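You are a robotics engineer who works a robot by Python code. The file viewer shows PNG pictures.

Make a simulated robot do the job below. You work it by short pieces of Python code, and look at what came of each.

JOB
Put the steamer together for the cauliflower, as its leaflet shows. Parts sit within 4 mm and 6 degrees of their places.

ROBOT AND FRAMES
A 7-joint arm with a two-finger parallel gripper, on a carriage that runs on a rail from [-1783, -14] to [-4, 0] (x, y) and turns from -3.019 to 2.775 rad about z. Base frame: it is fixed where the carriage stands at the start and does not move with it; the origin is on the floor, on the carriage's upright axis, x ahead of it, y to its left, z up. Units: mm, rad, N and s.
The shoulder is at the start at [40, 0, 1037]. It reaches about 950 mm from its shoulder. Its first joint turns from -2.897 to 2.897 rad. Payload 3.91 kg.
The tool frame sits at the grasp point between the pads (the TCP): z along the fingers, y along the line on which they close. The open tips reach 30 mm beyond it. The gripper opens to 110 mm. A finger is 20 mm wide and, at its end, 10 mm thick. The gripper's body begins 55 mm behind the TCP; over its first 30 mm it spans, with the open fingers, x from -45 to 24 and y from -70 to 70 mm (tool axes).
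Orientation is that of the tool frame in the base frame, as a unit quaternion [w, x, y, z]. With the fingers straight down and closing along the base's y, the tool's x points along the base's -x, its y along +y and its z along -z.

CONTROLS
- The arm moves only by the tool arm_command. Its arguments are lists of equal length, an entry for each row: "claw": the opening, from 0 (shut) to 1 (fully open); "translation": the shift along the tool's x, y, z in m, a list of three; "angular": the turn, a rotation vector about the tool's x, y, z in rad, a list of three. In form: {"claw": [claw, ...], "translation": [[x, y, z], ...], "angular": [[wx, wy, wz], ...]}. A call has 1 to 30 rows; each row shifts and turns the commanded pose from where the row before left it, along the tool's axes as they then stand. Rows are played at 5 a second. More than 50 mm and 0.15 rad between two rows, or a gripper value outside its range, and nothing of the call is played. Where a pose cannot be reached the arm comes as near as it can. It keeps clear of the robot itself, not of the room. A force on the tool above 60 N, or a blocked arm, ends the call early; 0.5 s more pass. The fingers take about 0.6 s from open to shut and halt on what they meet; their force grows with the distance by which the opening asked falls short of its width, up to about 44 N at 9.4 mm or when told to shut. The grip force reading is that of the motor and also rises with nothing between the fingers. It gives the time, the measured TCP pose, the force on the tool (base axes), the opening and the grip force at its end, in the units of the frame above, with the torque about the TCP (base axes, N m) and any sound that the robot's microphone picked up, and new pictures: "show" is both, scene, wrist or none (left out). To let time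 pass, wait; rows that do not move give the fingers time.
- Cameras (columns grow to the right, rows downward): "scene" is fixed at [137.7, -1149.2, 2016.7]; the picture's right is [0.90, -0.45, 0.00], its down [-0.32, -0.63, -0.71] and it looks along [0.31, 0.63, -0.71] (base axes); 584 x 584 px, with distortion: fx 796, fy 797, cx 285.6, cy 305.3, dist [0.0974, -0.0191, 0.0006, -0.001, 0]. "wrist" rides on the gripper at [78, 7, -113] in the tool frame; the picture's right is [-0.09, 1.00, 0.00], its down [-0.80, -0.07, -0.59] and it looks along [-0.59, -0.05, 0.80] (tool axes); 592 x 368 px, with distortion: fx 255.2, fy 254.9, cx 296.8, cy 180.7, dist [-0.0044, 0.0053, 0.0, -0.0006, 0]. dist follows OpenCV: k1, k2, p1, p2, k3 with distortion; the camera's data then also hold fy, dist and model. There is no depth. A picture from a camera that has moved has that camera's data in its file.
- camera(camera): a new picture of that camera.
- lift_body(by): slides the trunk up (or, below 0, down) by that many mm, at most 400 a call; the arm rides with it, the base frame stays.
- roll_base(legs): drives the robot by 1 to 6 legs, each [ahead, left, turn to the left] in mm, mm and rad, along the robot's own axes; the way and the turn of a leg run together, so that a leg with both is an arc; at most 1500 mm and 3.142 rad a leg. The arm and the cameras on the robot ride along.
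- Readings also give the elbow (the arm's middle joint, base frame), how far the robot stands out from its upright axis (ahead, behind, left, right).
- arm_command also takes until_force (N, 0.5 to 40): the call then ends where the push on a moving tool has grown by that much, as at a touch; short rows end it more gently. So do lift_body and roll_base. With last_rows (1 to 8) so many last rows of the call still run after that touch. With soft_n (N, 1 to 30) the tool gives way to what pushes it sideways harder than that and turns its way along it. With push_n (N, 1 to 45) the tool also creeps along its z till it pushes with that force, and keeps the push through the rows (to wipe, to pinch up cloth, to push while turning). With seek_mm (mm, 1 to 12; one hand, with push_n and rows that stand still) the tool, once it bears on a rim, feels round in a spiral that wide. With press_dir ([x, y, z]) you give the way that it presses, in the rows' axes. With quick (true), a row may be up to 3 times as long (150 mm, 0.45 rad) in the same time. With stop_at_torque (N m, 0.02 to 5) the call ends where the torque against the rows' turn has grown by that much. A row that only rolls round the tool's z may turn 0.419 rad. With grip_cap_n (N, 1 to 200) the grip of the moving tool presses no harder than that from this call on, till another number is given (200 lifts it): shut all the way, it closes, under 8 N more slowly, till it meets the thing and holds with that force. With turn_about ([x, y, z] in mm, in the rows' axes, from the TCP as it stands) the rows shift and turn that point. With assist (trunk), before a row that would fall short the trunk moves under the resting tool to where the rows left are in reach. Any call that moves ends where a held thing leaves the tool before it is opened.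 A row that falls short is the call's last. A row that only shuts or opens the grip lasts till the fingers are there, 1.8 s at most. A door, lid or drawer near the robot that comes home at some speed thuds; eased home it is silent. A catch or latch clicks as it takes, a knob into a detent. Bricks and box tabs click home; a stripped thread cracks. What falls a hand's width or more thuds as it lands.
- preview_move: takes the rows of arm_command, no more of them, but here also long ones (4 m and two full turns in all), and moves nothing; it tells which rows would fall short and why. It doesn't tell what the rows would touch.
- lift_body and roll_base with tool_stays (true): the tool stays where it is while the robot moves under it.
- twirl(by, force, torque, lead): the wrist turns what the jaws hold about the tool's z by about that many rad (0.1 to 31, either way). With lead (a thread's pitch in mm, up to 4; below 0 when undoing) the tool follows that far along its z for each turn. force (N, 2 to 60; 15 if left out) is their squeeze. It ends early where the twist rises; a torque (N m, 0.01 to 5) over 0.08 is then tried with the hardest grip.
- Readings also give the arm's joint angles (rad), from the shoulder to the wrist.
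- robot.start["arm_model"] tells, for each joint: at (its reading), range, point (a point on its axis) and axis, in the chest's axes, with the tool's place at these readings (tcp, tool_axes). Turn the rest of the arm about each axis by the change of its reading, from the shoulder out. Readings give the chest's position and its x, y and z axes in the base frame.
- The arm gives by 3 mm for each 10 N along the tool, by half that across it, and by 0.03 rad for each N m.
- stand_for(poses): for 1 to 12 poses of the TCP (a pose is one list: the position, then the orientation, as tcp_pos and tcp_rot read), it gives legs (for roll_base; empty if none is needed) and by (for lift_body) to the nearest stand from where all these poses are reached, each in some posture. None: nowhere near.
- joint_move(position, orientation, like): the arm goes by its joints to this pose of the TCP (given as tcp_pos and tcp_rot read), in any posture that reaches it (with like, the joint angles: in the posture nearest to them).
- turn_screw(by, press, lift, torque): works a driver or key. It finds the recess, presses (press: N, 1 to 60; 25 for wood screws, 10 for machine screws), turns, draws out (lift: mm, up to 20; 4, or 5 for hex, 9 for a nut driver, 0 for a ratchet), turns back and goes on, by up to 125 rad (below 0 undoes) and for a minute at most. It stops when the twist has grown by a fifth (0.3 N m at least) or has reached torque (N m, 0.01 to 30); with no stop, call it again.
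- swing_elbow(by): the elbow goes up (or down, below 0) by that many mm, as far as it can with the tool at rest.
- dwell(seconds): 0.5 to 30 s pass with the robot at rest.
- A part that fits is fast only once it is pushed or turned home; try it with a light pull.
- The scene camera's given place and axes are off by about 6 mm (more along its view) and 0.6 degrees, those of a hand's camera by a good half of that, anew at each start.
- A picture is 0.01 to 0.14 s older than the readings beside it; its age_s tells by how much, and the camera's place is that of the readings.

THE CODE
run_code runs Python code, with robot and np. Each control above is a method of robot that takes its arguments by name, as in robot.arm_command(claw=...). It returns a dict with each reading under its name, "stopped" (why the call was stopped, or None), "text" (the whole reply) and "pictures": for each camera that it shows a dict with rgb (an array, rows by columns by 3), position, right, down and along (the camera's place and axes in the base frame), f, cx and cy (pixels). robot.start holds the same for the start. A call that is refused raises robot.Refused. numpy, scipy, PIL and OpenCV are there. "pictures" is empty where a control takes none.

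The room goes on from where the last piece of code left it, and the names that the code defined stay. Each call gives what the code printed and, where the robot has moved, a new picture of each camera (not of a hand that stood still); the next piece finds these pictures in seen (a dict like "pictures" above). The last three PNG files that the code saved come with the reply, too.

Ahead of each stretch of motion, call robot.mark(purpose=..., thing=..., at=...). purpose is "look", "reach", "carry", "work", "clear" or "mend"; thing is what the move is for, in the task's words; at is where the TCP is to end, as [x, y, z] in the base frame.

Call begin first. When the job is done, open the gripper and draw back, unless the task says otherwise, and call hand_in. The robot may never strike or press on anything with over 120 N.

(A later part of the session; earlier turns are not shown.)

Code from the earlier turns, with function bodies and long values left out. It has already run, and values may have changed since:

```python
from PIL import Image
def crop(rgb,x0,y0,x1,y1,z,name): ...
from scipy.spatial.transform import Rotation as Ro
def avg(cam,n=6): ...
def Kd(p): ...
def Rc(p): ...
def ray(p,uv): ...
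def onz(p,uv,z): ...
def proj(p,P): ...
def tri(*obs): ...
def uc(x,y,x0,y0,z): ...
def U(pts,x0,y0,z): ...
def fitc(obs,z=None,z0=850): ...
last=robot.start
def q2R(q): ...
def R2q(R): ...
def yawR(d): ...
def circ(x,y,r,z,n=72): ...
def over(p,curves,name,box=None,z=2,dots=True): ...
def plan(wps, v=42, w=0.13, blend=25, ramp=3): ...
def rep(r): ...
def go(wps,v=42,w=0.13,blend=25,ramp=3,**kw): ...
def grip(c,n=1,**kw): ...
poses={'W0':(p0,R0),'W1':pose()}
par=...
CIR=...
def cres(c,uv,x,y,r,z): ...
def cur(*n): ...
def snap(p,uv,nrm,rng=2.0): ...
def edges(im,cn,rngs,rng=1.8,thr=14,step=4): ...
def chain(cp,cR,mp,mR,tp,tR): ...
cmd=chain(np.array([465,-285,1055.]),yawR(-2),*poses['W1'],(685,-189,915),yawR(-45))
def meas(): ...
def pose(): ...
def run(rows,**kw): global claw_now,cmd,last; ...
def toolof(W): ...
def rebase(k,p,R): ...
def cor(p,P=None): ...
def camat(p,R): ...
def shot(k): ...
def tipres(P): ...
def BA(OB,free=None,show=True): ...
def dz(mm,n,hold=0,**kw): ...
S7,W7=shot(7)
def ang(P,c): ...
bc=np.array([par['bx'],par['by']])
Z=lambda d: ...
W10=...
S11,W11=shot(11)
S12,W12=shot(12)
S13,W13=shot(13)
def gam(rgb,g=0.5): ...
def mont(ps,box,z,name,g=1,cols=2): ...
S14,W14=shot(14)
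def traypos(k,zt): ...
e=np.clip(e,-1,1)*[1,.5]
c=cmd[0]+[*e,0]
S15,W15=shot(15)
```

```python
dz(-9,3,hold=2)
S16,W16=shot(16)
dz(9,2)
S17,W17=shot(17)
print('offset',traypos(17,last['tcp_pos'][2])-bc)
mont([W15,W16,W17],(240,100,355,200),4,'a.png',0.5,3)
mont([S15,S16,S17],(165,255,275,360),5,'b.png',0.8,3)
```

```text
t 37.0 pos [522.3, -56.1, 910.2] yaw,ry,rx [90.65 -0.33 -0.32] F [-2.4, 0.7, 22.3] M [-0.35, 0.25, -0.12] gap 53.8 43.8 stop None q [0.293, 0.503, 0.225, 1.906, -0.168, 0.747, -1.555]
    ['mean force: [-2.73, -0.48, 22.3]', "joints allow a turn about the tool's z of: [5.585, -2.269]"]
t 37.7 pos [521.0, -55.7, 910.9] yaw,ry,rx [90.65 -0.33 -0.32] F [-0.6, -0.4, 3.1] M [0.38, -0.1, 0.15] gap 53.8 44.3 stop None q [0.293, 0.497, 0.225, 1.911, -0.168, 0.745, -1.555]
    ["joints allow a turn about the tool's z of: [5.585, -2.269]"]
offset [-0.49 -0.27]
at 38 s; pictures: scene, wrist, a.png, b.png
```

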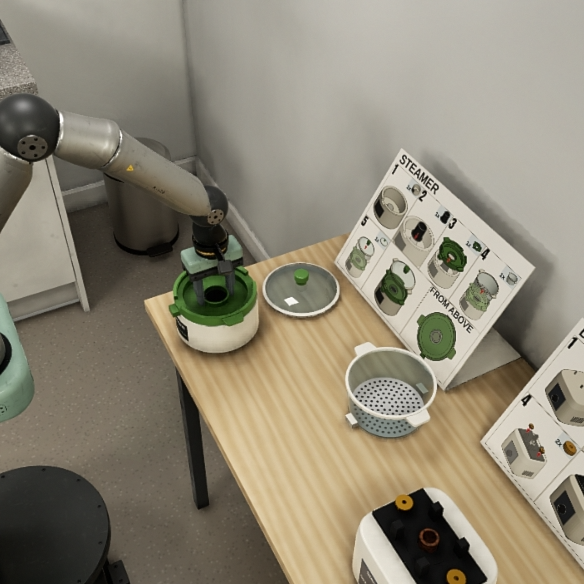

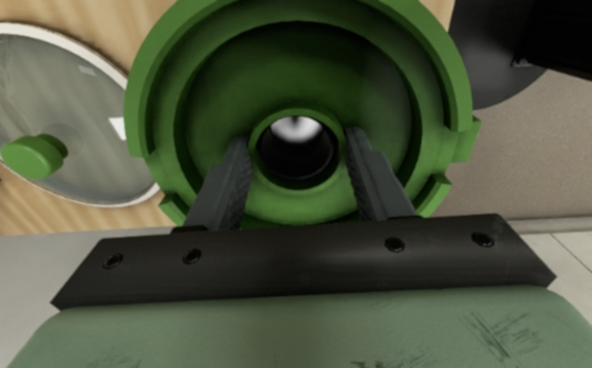

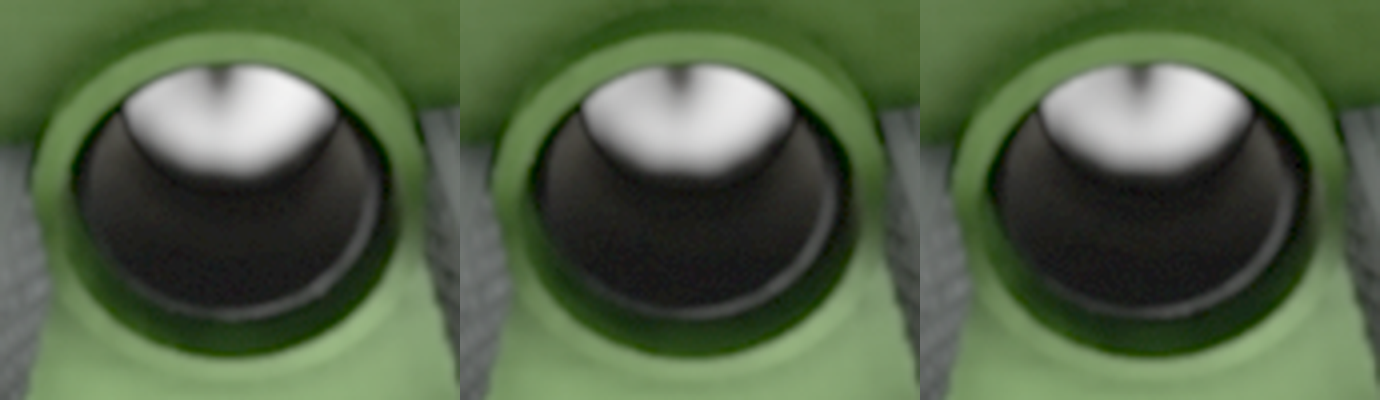

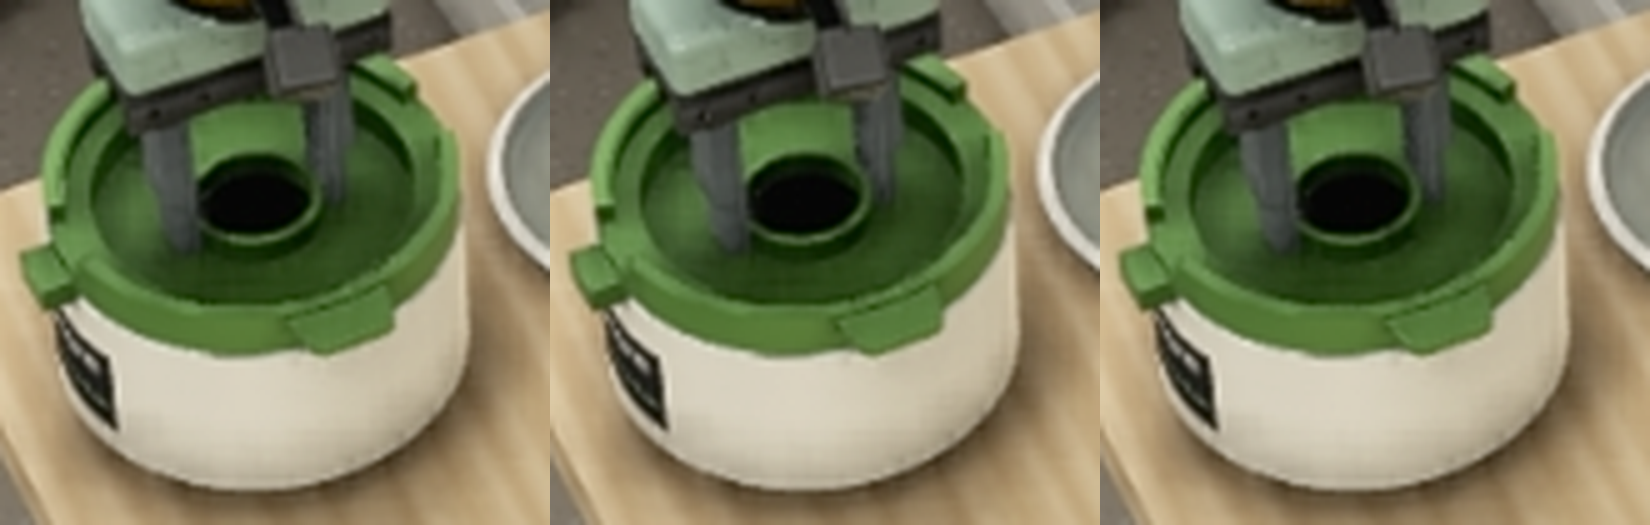

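```python
par.update(kx=728,ky=-385,kz=885,kR=84,kRi=79,kfz=802,kfR=72,kbz=799,kbR=75,kdR=63,kz2=877)
CIR.update(krim=('kx','ky','kR','kz'),krimi=('kx','ky','kRi','kz'),kfl=('kx','ky','kfR','kfz'),kdot=('kx','ky','kdR','kfz'),krim2=('kx','ky','kR','kz2'))
KO=[('S13','krim',U([(520,117),(750,165),(1020,500),(985,650),(100,440),(150,280),(125,560),(940,310)],335,335,10)),
('S13','krimi',U([(135,440),(985,500),(600,800),(400,760),(250,665),(850,735),(950,630),(170,555)],335,335,10)),
('S13','krim2',U([(600,848),(450,830),(300,757)],335,335,10)),
('S13','kfl',U([(490,422),(300,463),(200,550),(680,460),(810,555),(880,670),(540,1017),(380,985),(700,995)],335,335,10)),
('S13','kdot',U([(214,613),(238,575),(268,541),(306,512),(349,488),(397,472),(449,463),(503,461),(558,467),(611,480),(663,500),(710,527),(751,559),(788,595),(815,635),(833,678),(842,722),(322,904),(370,932),(424,954),(480,969),(538,976),(596,974),(650,965),(700,946),(745,920),(280,869)],335,335,10)),
('W7','kdot',U([(938,193),(840,210),(742,240),(646,281),(556,331),(476,387),(407,447),(352,509),(311,569),(285,627),(272,681),(273,730),(285,772)],420,80,6)),
('W7','kfl',U([(1000,110),(800,152),(600,238),(400,378),(300,485)],420,80,6)),
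('W7','krim',U([(565,890),(700,780),(850,675),(1028,572)],420,80,6)),
('W7','krim2',U([(535,835),(690,702),(850,600),(1028,502)],420,80,6)),
('W7','krimi',U([(592,915),(720,797),(860,708),(1028,607)],420,80,6))]
BA(KO,free=['kx','ky','kz','kR','kRi','kfz','kfR','kdR','kz2'])
kc=np.array([par['kx'],par['ky']])
print(tri((cor(S13),uc(103,805,335,335,10)),(cor(W7),uc(165,612,420,80,6))))
print('lugs',ang(onz(cor(S13),U([(103,805),(160,780),(172,897),(225,872),(810,495),(862,477),(935,567),(888,588)],335,335,10),813),kc))
print('handles',ang(onz(cor(S13),U([(190,128),(338,65),(800,920),(955,832)],335,335,10),par['kz']),kc))
over(cor(S13),cur('krim','krimi','kfl','kdot','krim2'),'c.png',box=(335,335,445,445),z=10)
crop(S13['rgb'],255,250,350,325,12,'a.png')
crop(W10['rgb'],0,10,170,210,6,'b.png')
```

```text
S13 krim 8 -0.58/0.35; S13 krimi 8 0.19/0.23; S13 krim2 3 -0.24/0.35; S13 kfl 9 0.66/0.23; S13 kdot 27 -0.07/0.16; W7 kdot 13 -0.01/0.10; W7 kfl 5 1.28/0.15; W7 krim 4 0.43/0.39; W7 krim2 4 0.02/0.20; W7 krimi 4 -0.12/0.54
extra [-0.17  0.04  0.5  -0.27 -0.23  0.16 -0.19 -0.13 -0.26 -0.07 -0.24 -0.18
  0.62 -0.2  -0.37  0.13 -0.62]
kx=728.82(0.1), ky=-399.76(0.1), kz=879.33(0.3), kR=83.28(0.5), kRi=78.19(0.5), kfz=803.56(0.2), kfR=72.53(0.5), kdR=61.19(0.3), kz2=873.23(0.4)
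(array([ 642.32, -389.76,  812.72]), [0.4, 0.4])
lugs [[ 173.68   87.58]
 [ 172.37   75.19]
 [-170.45   87.1 ]
 [-169.43   75.44]
 [  11.04   74.66]
 [   9.15   85.93]
 [  -7.52   85.91]
 [  -8.89   75.09]]
handles [[101.62 102.9 ]
 [ 82.68 103.19]
 [-99.03 108.84]
 [-80.15 104.96]]
at 38 s; pictures: c.png, a.png, b.png
```

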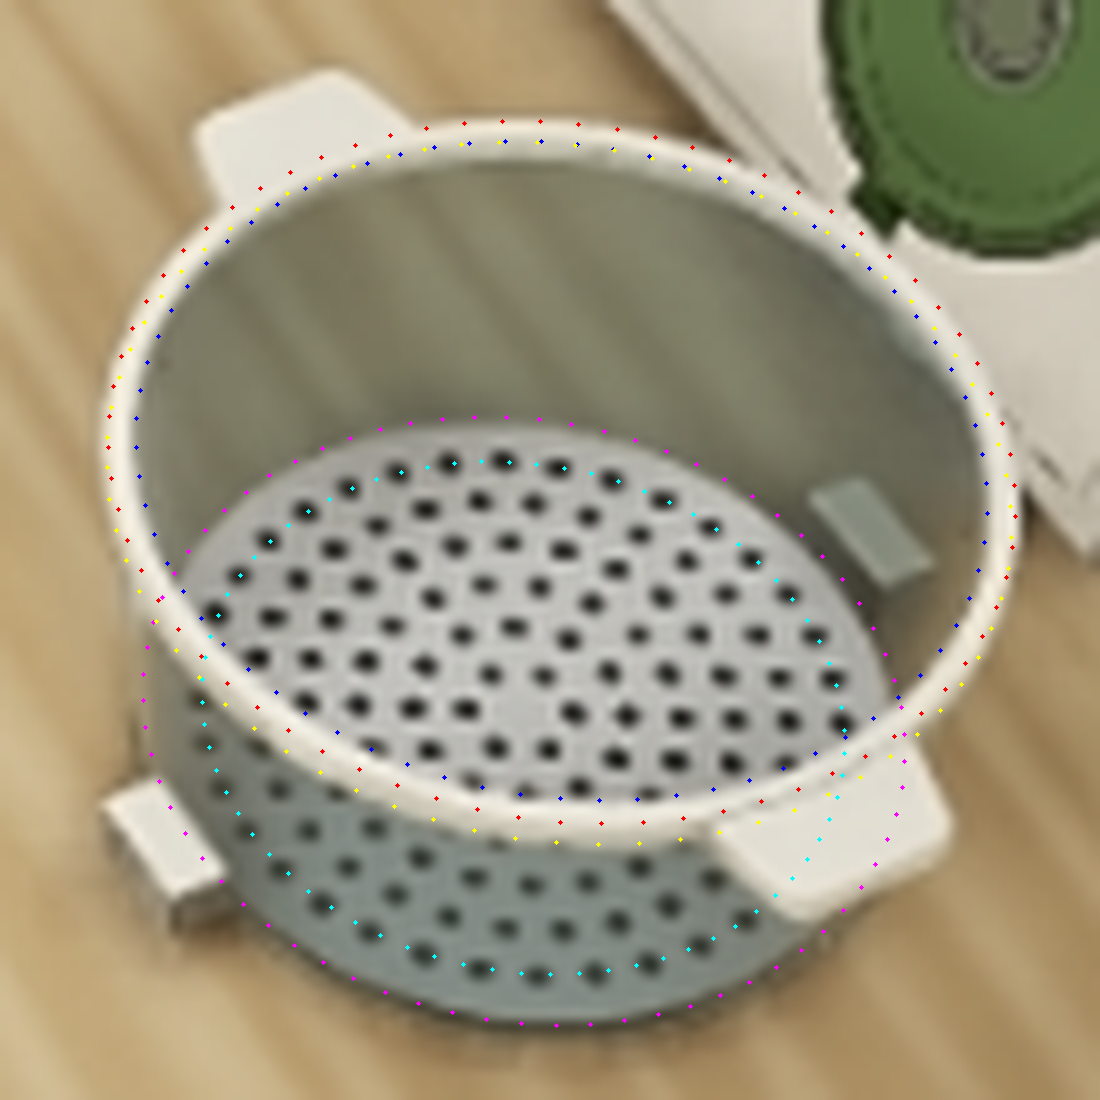

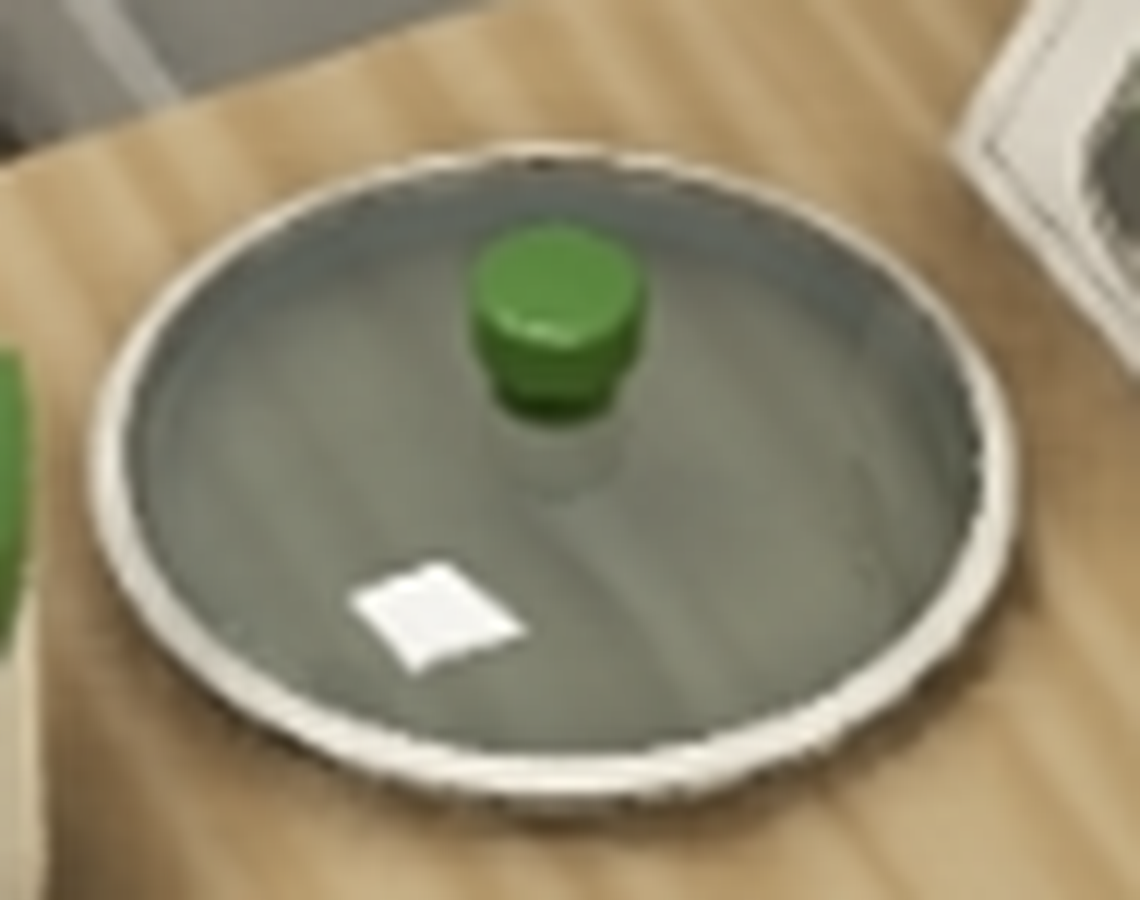

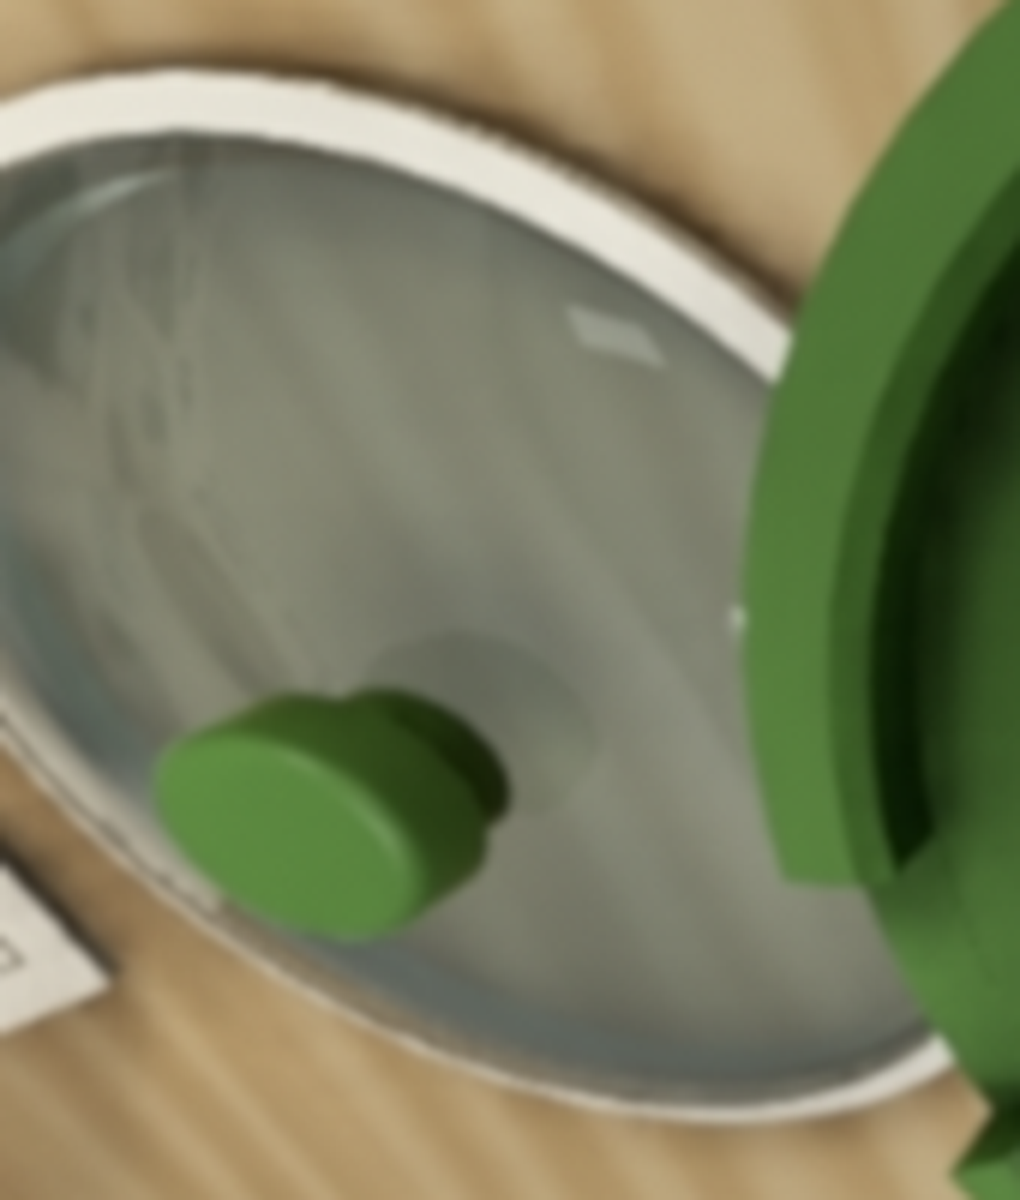

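```python
robot.mark(purpose="clear",thing="green drip tray",at=[522,-56,965])
grip(0.64)
cmd=(np.array([521.8,-56,910.4]),cmd[1])
Rk=Z(1.3)*Ro.from_euler('y',-4.8,degrees=True)*yawR(90);print(Rk.as_matrix())
pk=np.array([649.1,-401.6,868.]);zk=Rk.apply([0,0,1])
robot.mark(purpose="reach",thing="steamer basket",at=pk.tolist())
rows=plan([((522,-56,972),None),((628,-365,965),Rk,0.36),(pk-58*zk,Rk,0.36)],v=44,blend=35)
pv=robot.preview_move(**rows)['text'];print(pv)
if 'every row' in pv:
    run(rows);S18,W18=shot(18)
    over(cor(W18),cur('krim','krimi','kfl','kdot','krim2'),'a.png',box=(0,0,450,250),z=3)
    print('offset',traypos(18,910.4)-bc)
    over(cor(S18),cur('htrim','htled','brim'),'b.png',box=(165,255,275,360),z=10)
```

```text
t 38.4 pos [520.8, -55.7, 911.0] yaw,ry,rx [90.65 -0.25 -0.4 ] F [0.2, 0.2, -1.4] M [0.03, 0.01, 0.0] gap 70.6 0.0 stop None q [0.293, 0.499, 0.225, 1.911, -0.168, 0.745, -1.555]
    ['mean force: [0.19, 0.22, -0.15]', "joints allow a turn about the tool's z of: [5.585, -2.269]"]
[[ 0.02 -1.    0.08]
 [-1.   -0.02  0.  ]
 [-0.   -0.08 -1.  ]]
every row is in reach
t 41.6 pos [644.8, -401.6, 923.9] yaw,ry,rx [91.22 -5.1   0.14] F [0.1, 0.1, -0.4] M [-0.01, 0.01, 0.02] gap 38.8 0.0 stop None q [0.674, 1.087, 0.202, 0.744, -0.136, 1.248, -2.14]
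    ["joints allow a turn about the tool's z of: [5.411, -0.873]"]
offset [-0.66 -0.11]
at 42 s; pictures: scene, wrist, a.png, b.png
```

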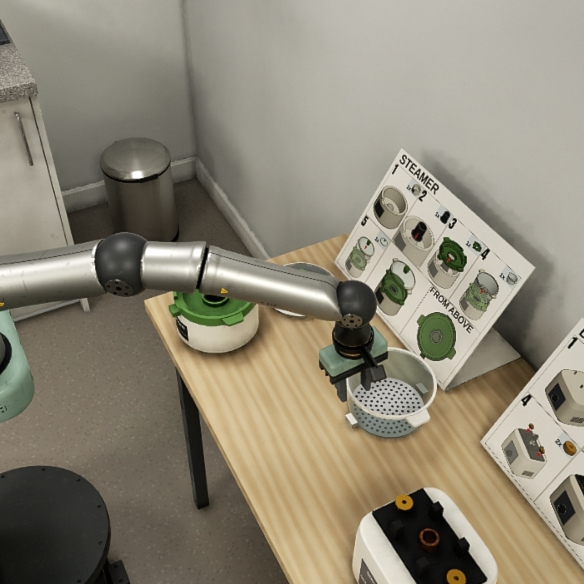

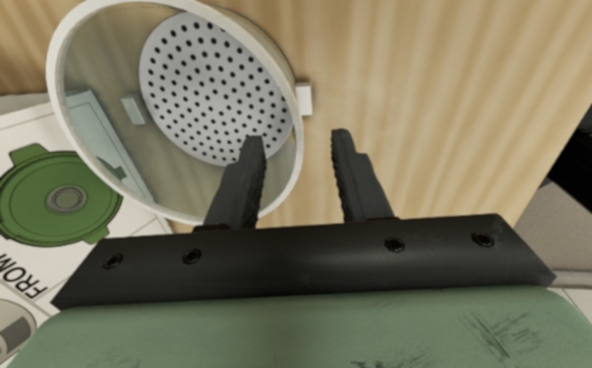

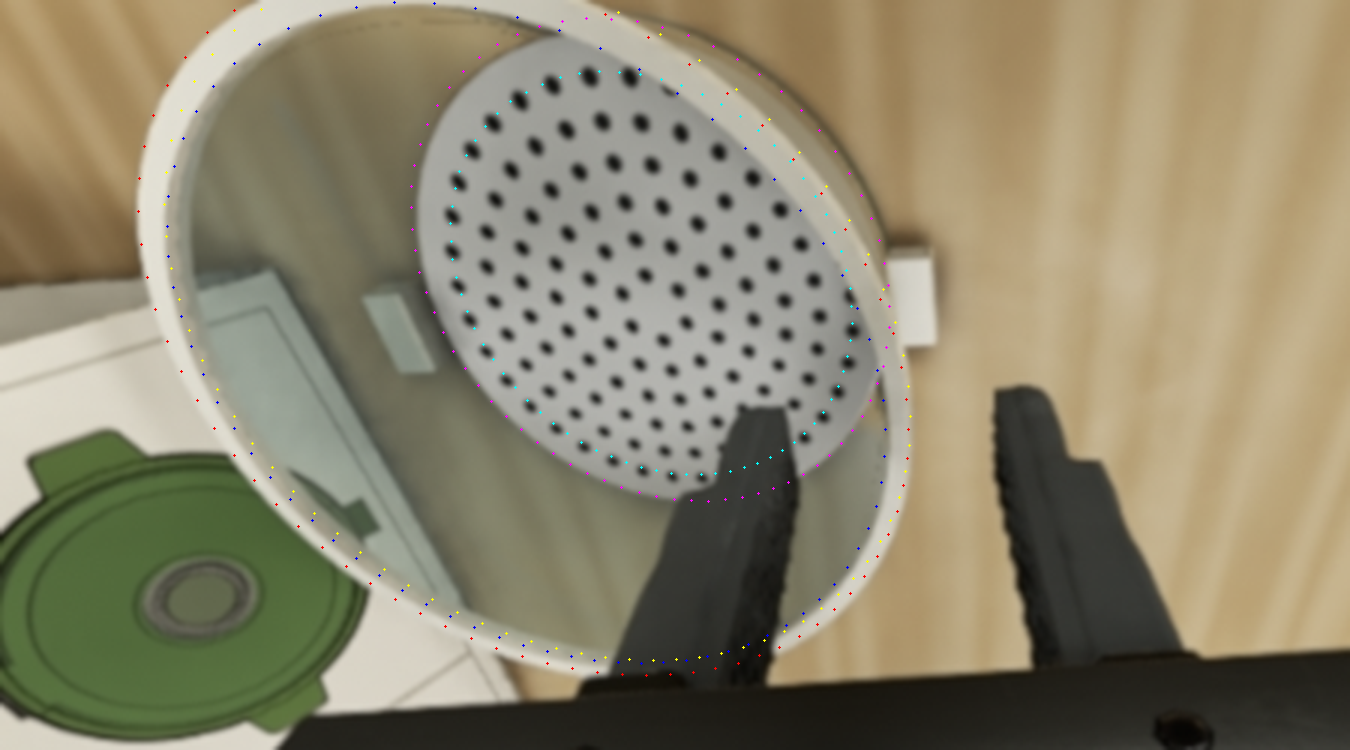

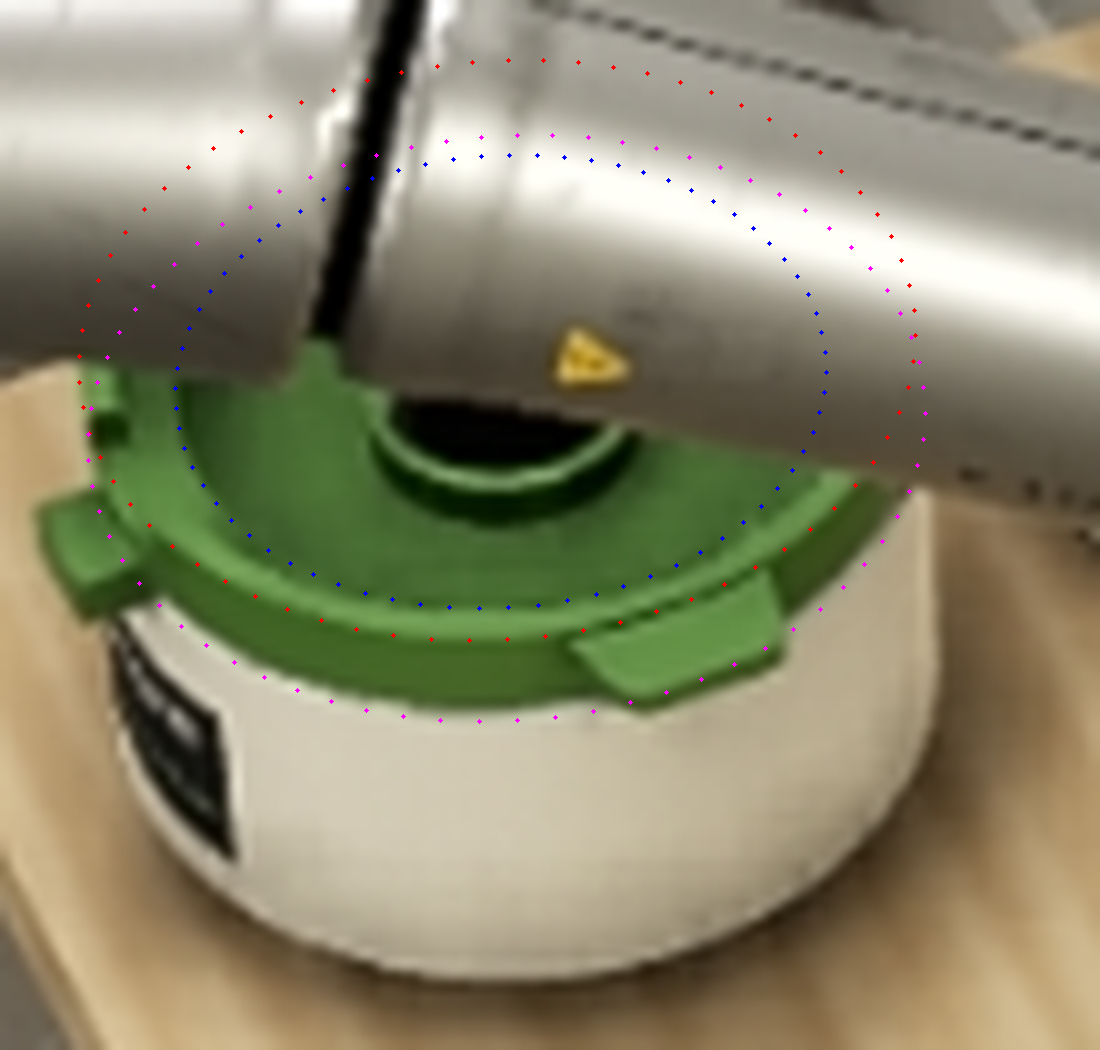

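```python
go([(pk+[0,0,1],Rk,0.25)],v=25,ramp=2)
S19,W19=shot(19)
grip(0,2,grip_cap_n=200)
S20,W20=shot(20)
mont([W19,W20],(0,0,400,250),3,'a.png',1,1)
mont([S19,S20],(325,335,445,445),6,'b.png',1,2)
```

```text
t 42.9 pos [648.9, -400.7, 869.6] yaw,ry,rx [91.22 -5.1   0.14] F [0.1, -0.2, -0.6] M [-0.02, 0.02, 0.03] gap 29.3 0.1 stop None q [0.668, 1.159, 0.199, 0.757, -0.143, 1.164, -2.136]
    ["joints allow a turn about the tool's z of: [5.411, -1.047]"]
t 43.6 pos [649.2, -400.6, 869.6] yaw,ry,rx [91.31 -5.19  0.22] F [0.1, 0.4, 0.3] M [0.01, -0.07, 0.05] gap 3.7 44.0 stop None q [0.67, 1.157, 0.199, 0.761, -0.143, 1.161, -2.136]
    ['mean force: [0.18, 0.03, 0.09]', "joints allow a turn about the tool's z of: [5.411, -1.047]"]
at 44 s; pictures: scene, wrist, a.png, b.png
```

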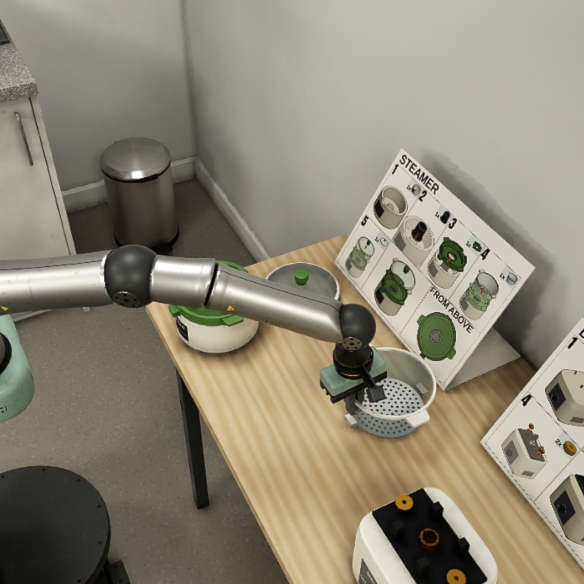

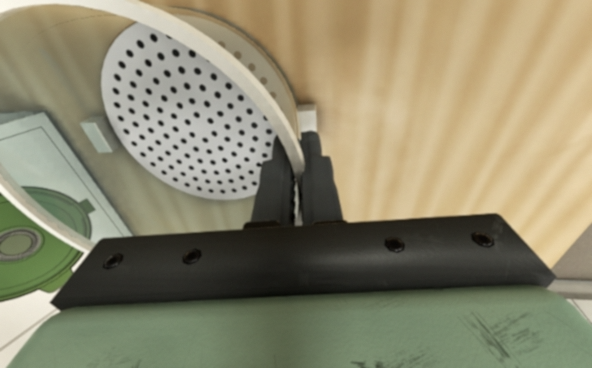

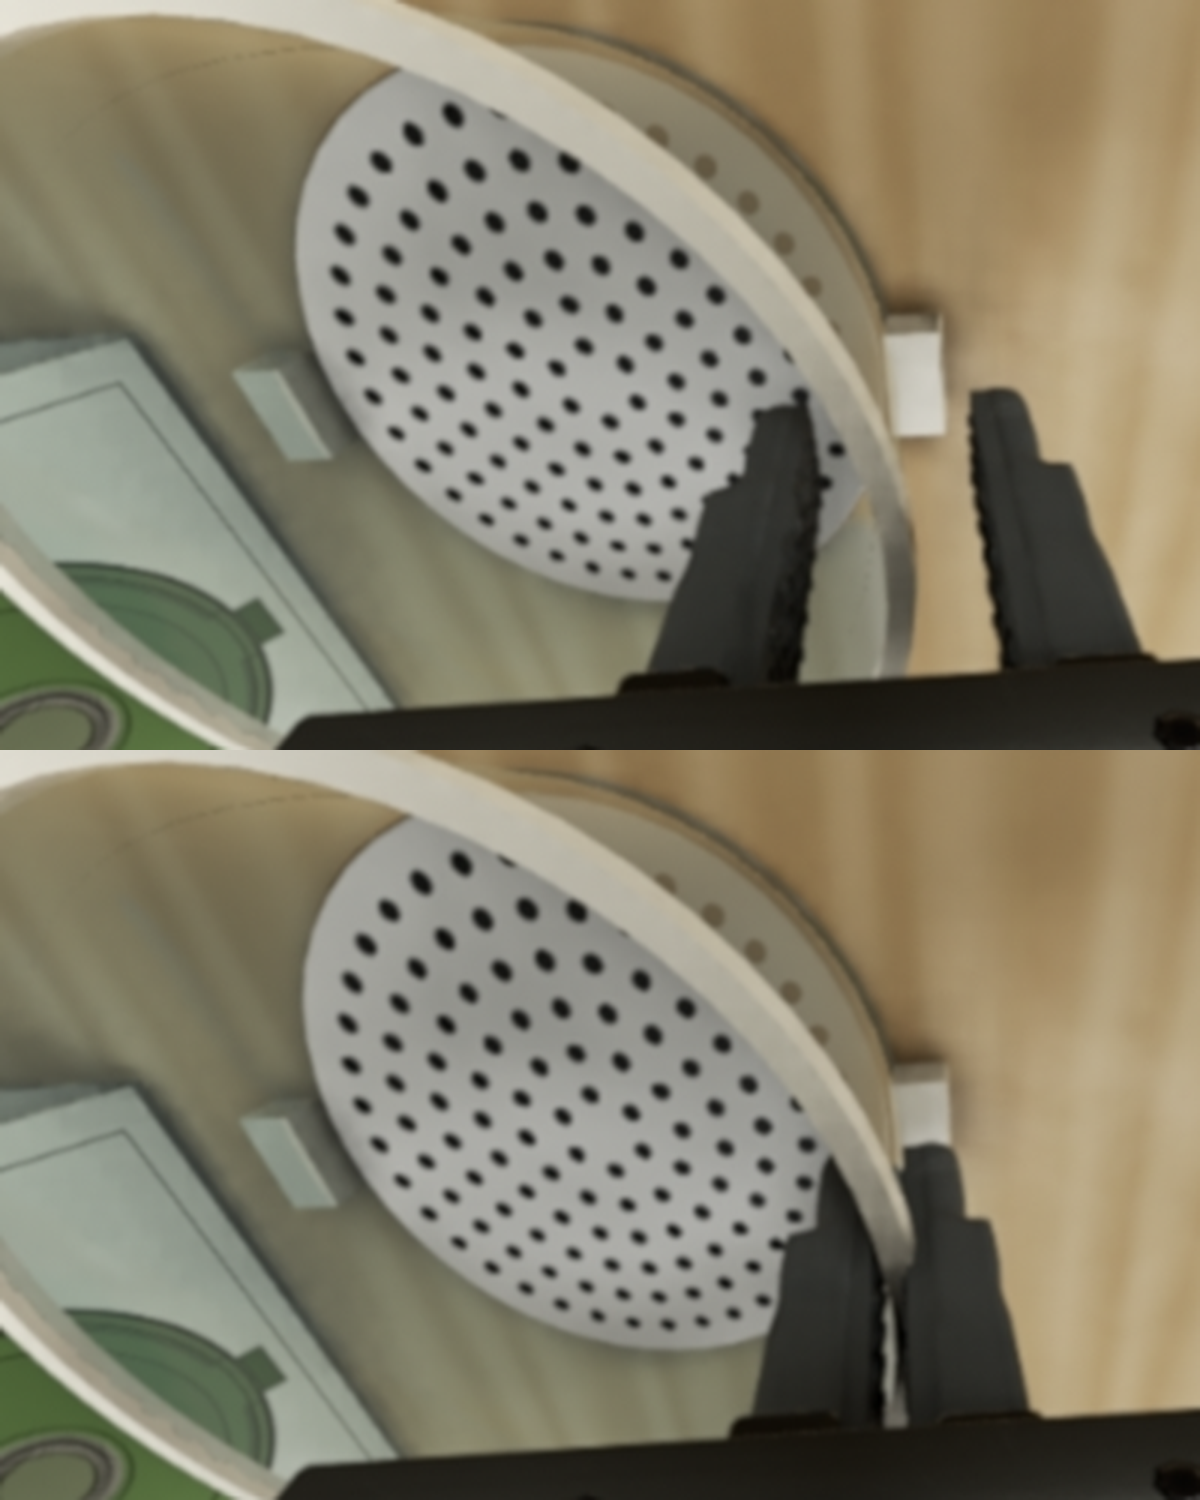

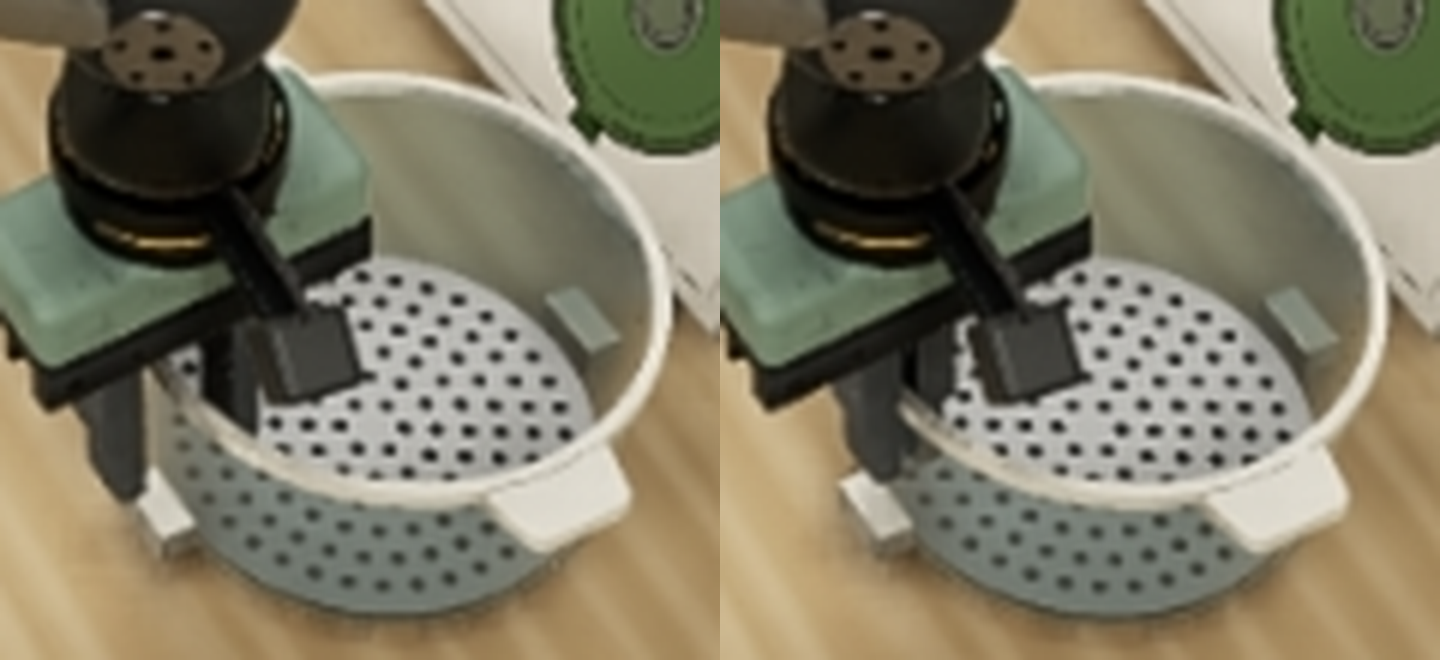

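```python
robot.mark(purpose="carry",thing="steamer basket",at=[442.6,-57.3,966.5])
Rk2=Z(-0.4)*Rk
rows=plan([((649,-401.6,915),Rk),((590,-300,1015),Rk),((442.6,-57.3,1020),Rk2),((442.6,-57.3,991),Rk2)],v=36,blend=45)
pv=robot.preview_move(**rows)['text'];print(pv)
if 'every row' in pv:
    run(rows);S21,W21=shot(21)
    mont([W20,W21],(0,0,400,250),3,'a.png',1,1)
    crop(S21['rgb'],140,205,290,365,7,'b.png')
```

```text
every row is in reach
t 47.4 pos [439.8, -57.6, 988.7] yaw,ry,rx [91.22 -4.7   0.05] F [0.1, 0.1, -1.8] M [-0.01, 0.15, -0.03] gap 3.7 44.0 stop None q [0.466, 0.162, 0.342, 2.152, -0.061, 0.756, -1.681]
    ["joints allow a turn about the tool's z of: [4.887, -1.396]"]
at 47 s; pictures: scene, wrist, a.png, b.png
```

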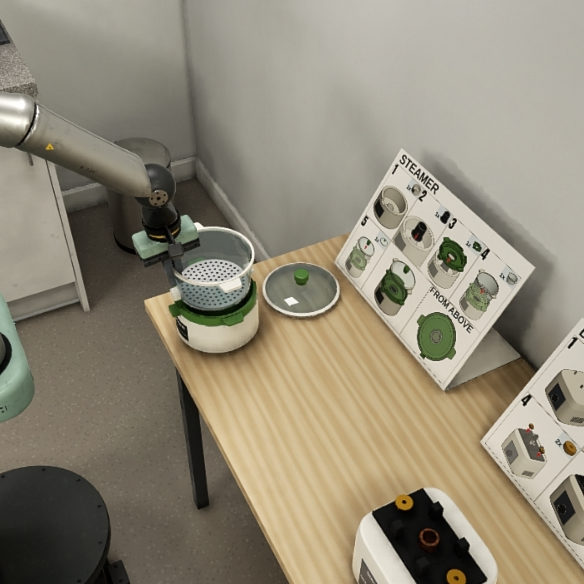

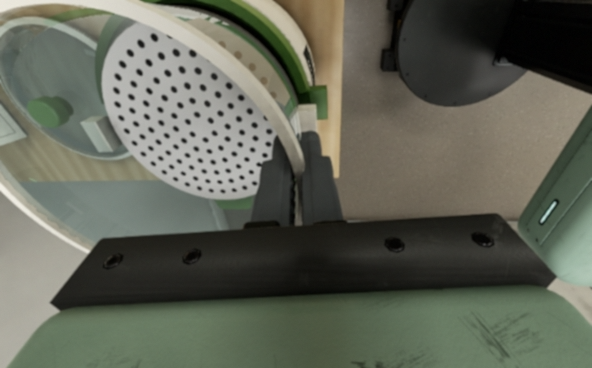

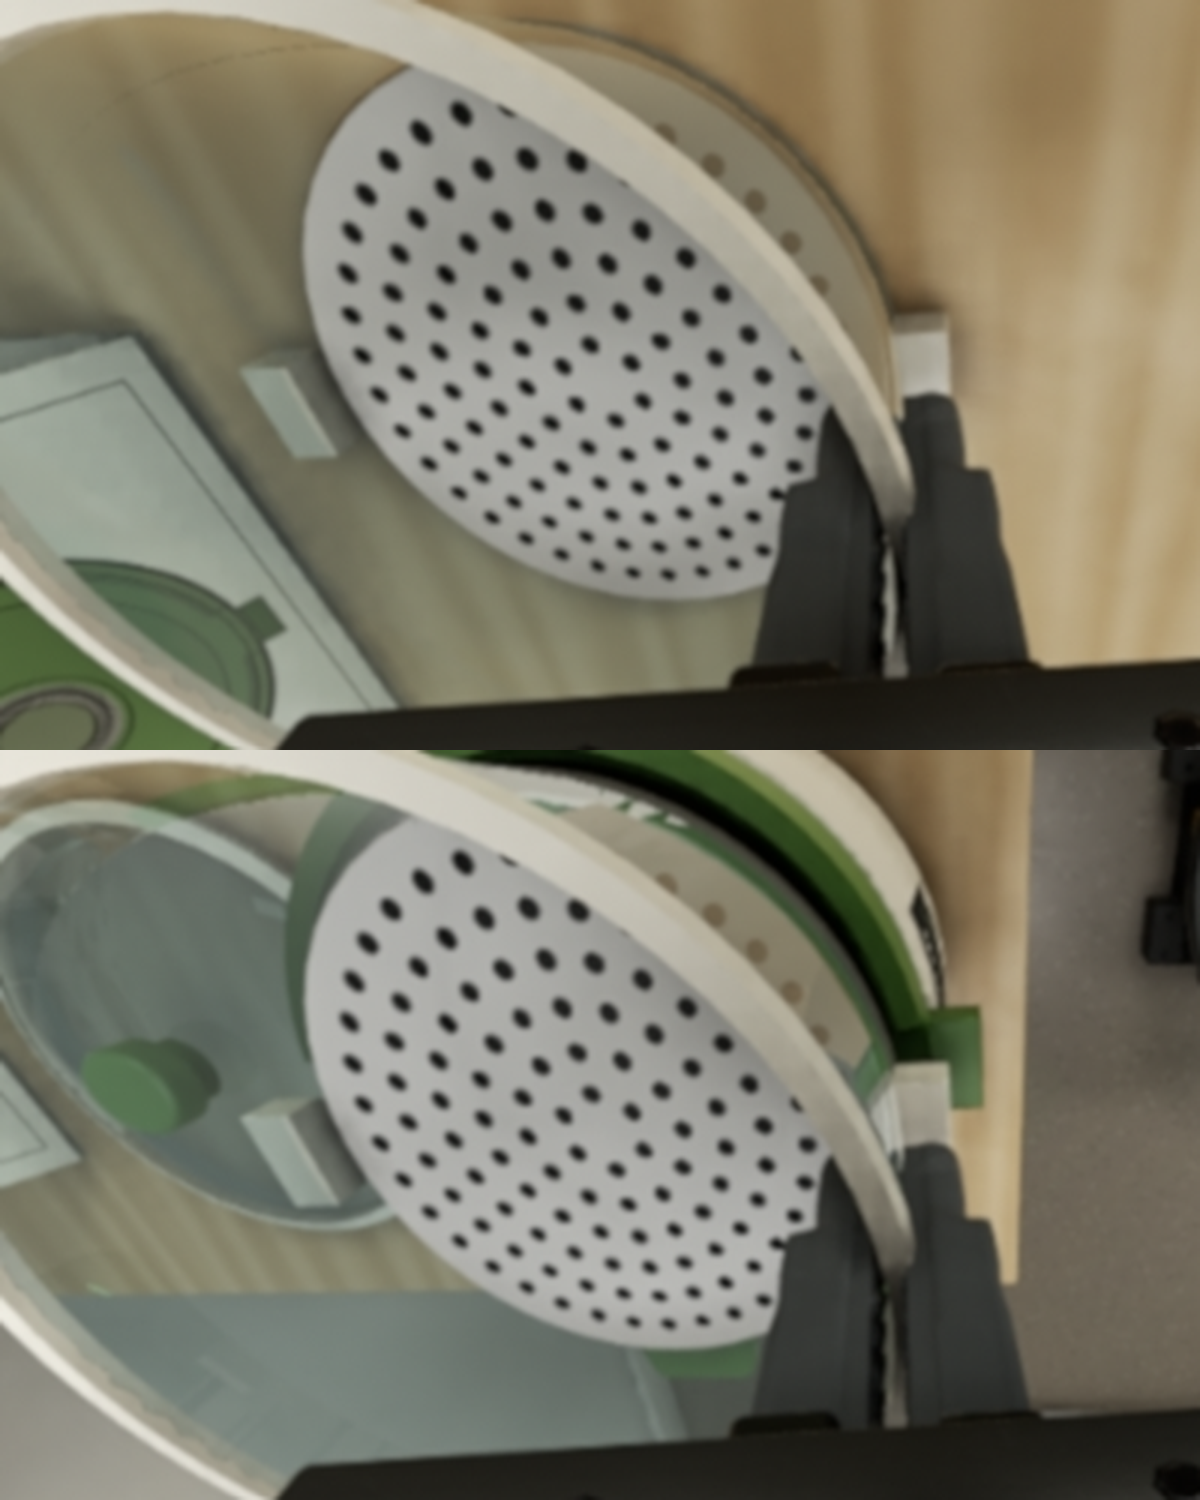

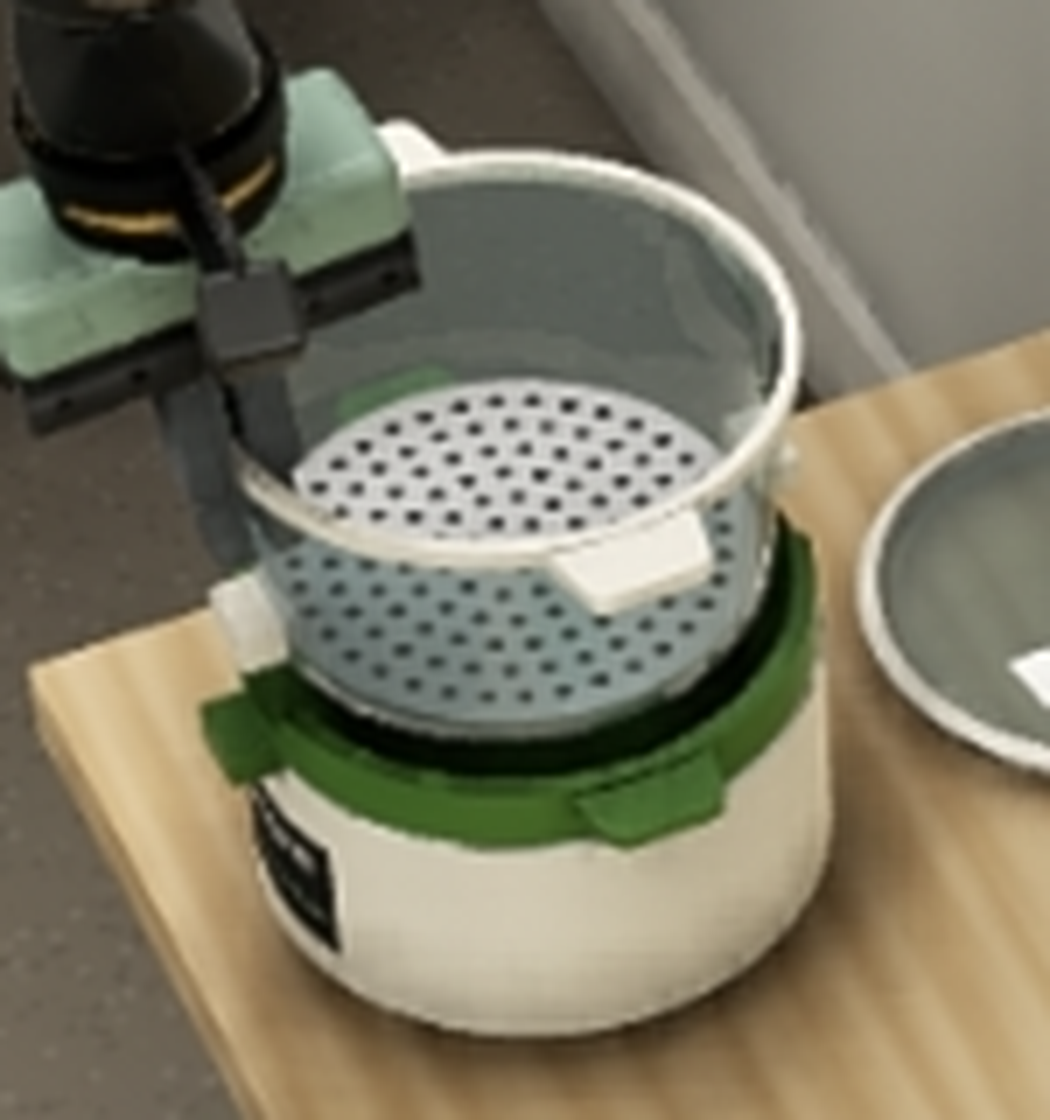

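```python
dots=U([(318,486),(338,463),(362,447),(392,432),(424,417),(459,407),(496,401),(532,400),(568,406),(603,412),(634,424),(664,439),(686,458),(296,565),(299,587),(310,611),(329,634),(350,653),(381,671),(413,685),(450,693),(487,696),(525,696),(563,691),(599,680),(632,667),(661,650),(687,629),(705,606),(719,559),(723,514)][:27],140,205,7)
print('dots',fitc([(cor(S21),dots)],922))
print('rim',fitc([(cor(S21),U([(520,148),(650,172),(760,250),(805,360),(775,455),(440,555)][:5],140,205,7))],997.7))
p20,R20=poses['W20'];p21,R21=poses['W21']
loc=R20.inv().apply(np.array([728.0,-399.8,803.56])-p20);print('kinematic',p21+R21.apply(loc),toolof(W21['raw'])[0])
b=p21+R21.apply(loc)
over(cor(W21),[circ(521.6,-56.1,84.06,905.4),circ(b[0],b[1],61.19,b[2]),circ(521.6,-56.1,77.5,905.4)],'a.png',box=(80,0,380,220),z=4)
over(cor(S21),[circ(521.6,-56.1,84.06,905.4),circ(b[0],b[1],61.19,b[2])],'b.png',box=(140,205,290,365),z=7)
```

```text
dots (array([519.3 , -54.63,  61.35]), 0.4409784642460428)
rim (array([509.77, -57.79,  93.64]), 0.5948048058422052)
kinematic [518.04 -57.11 921.99] [440.76 -58.59 988.61]
at 47 s; pictures: a.png, b.png
```

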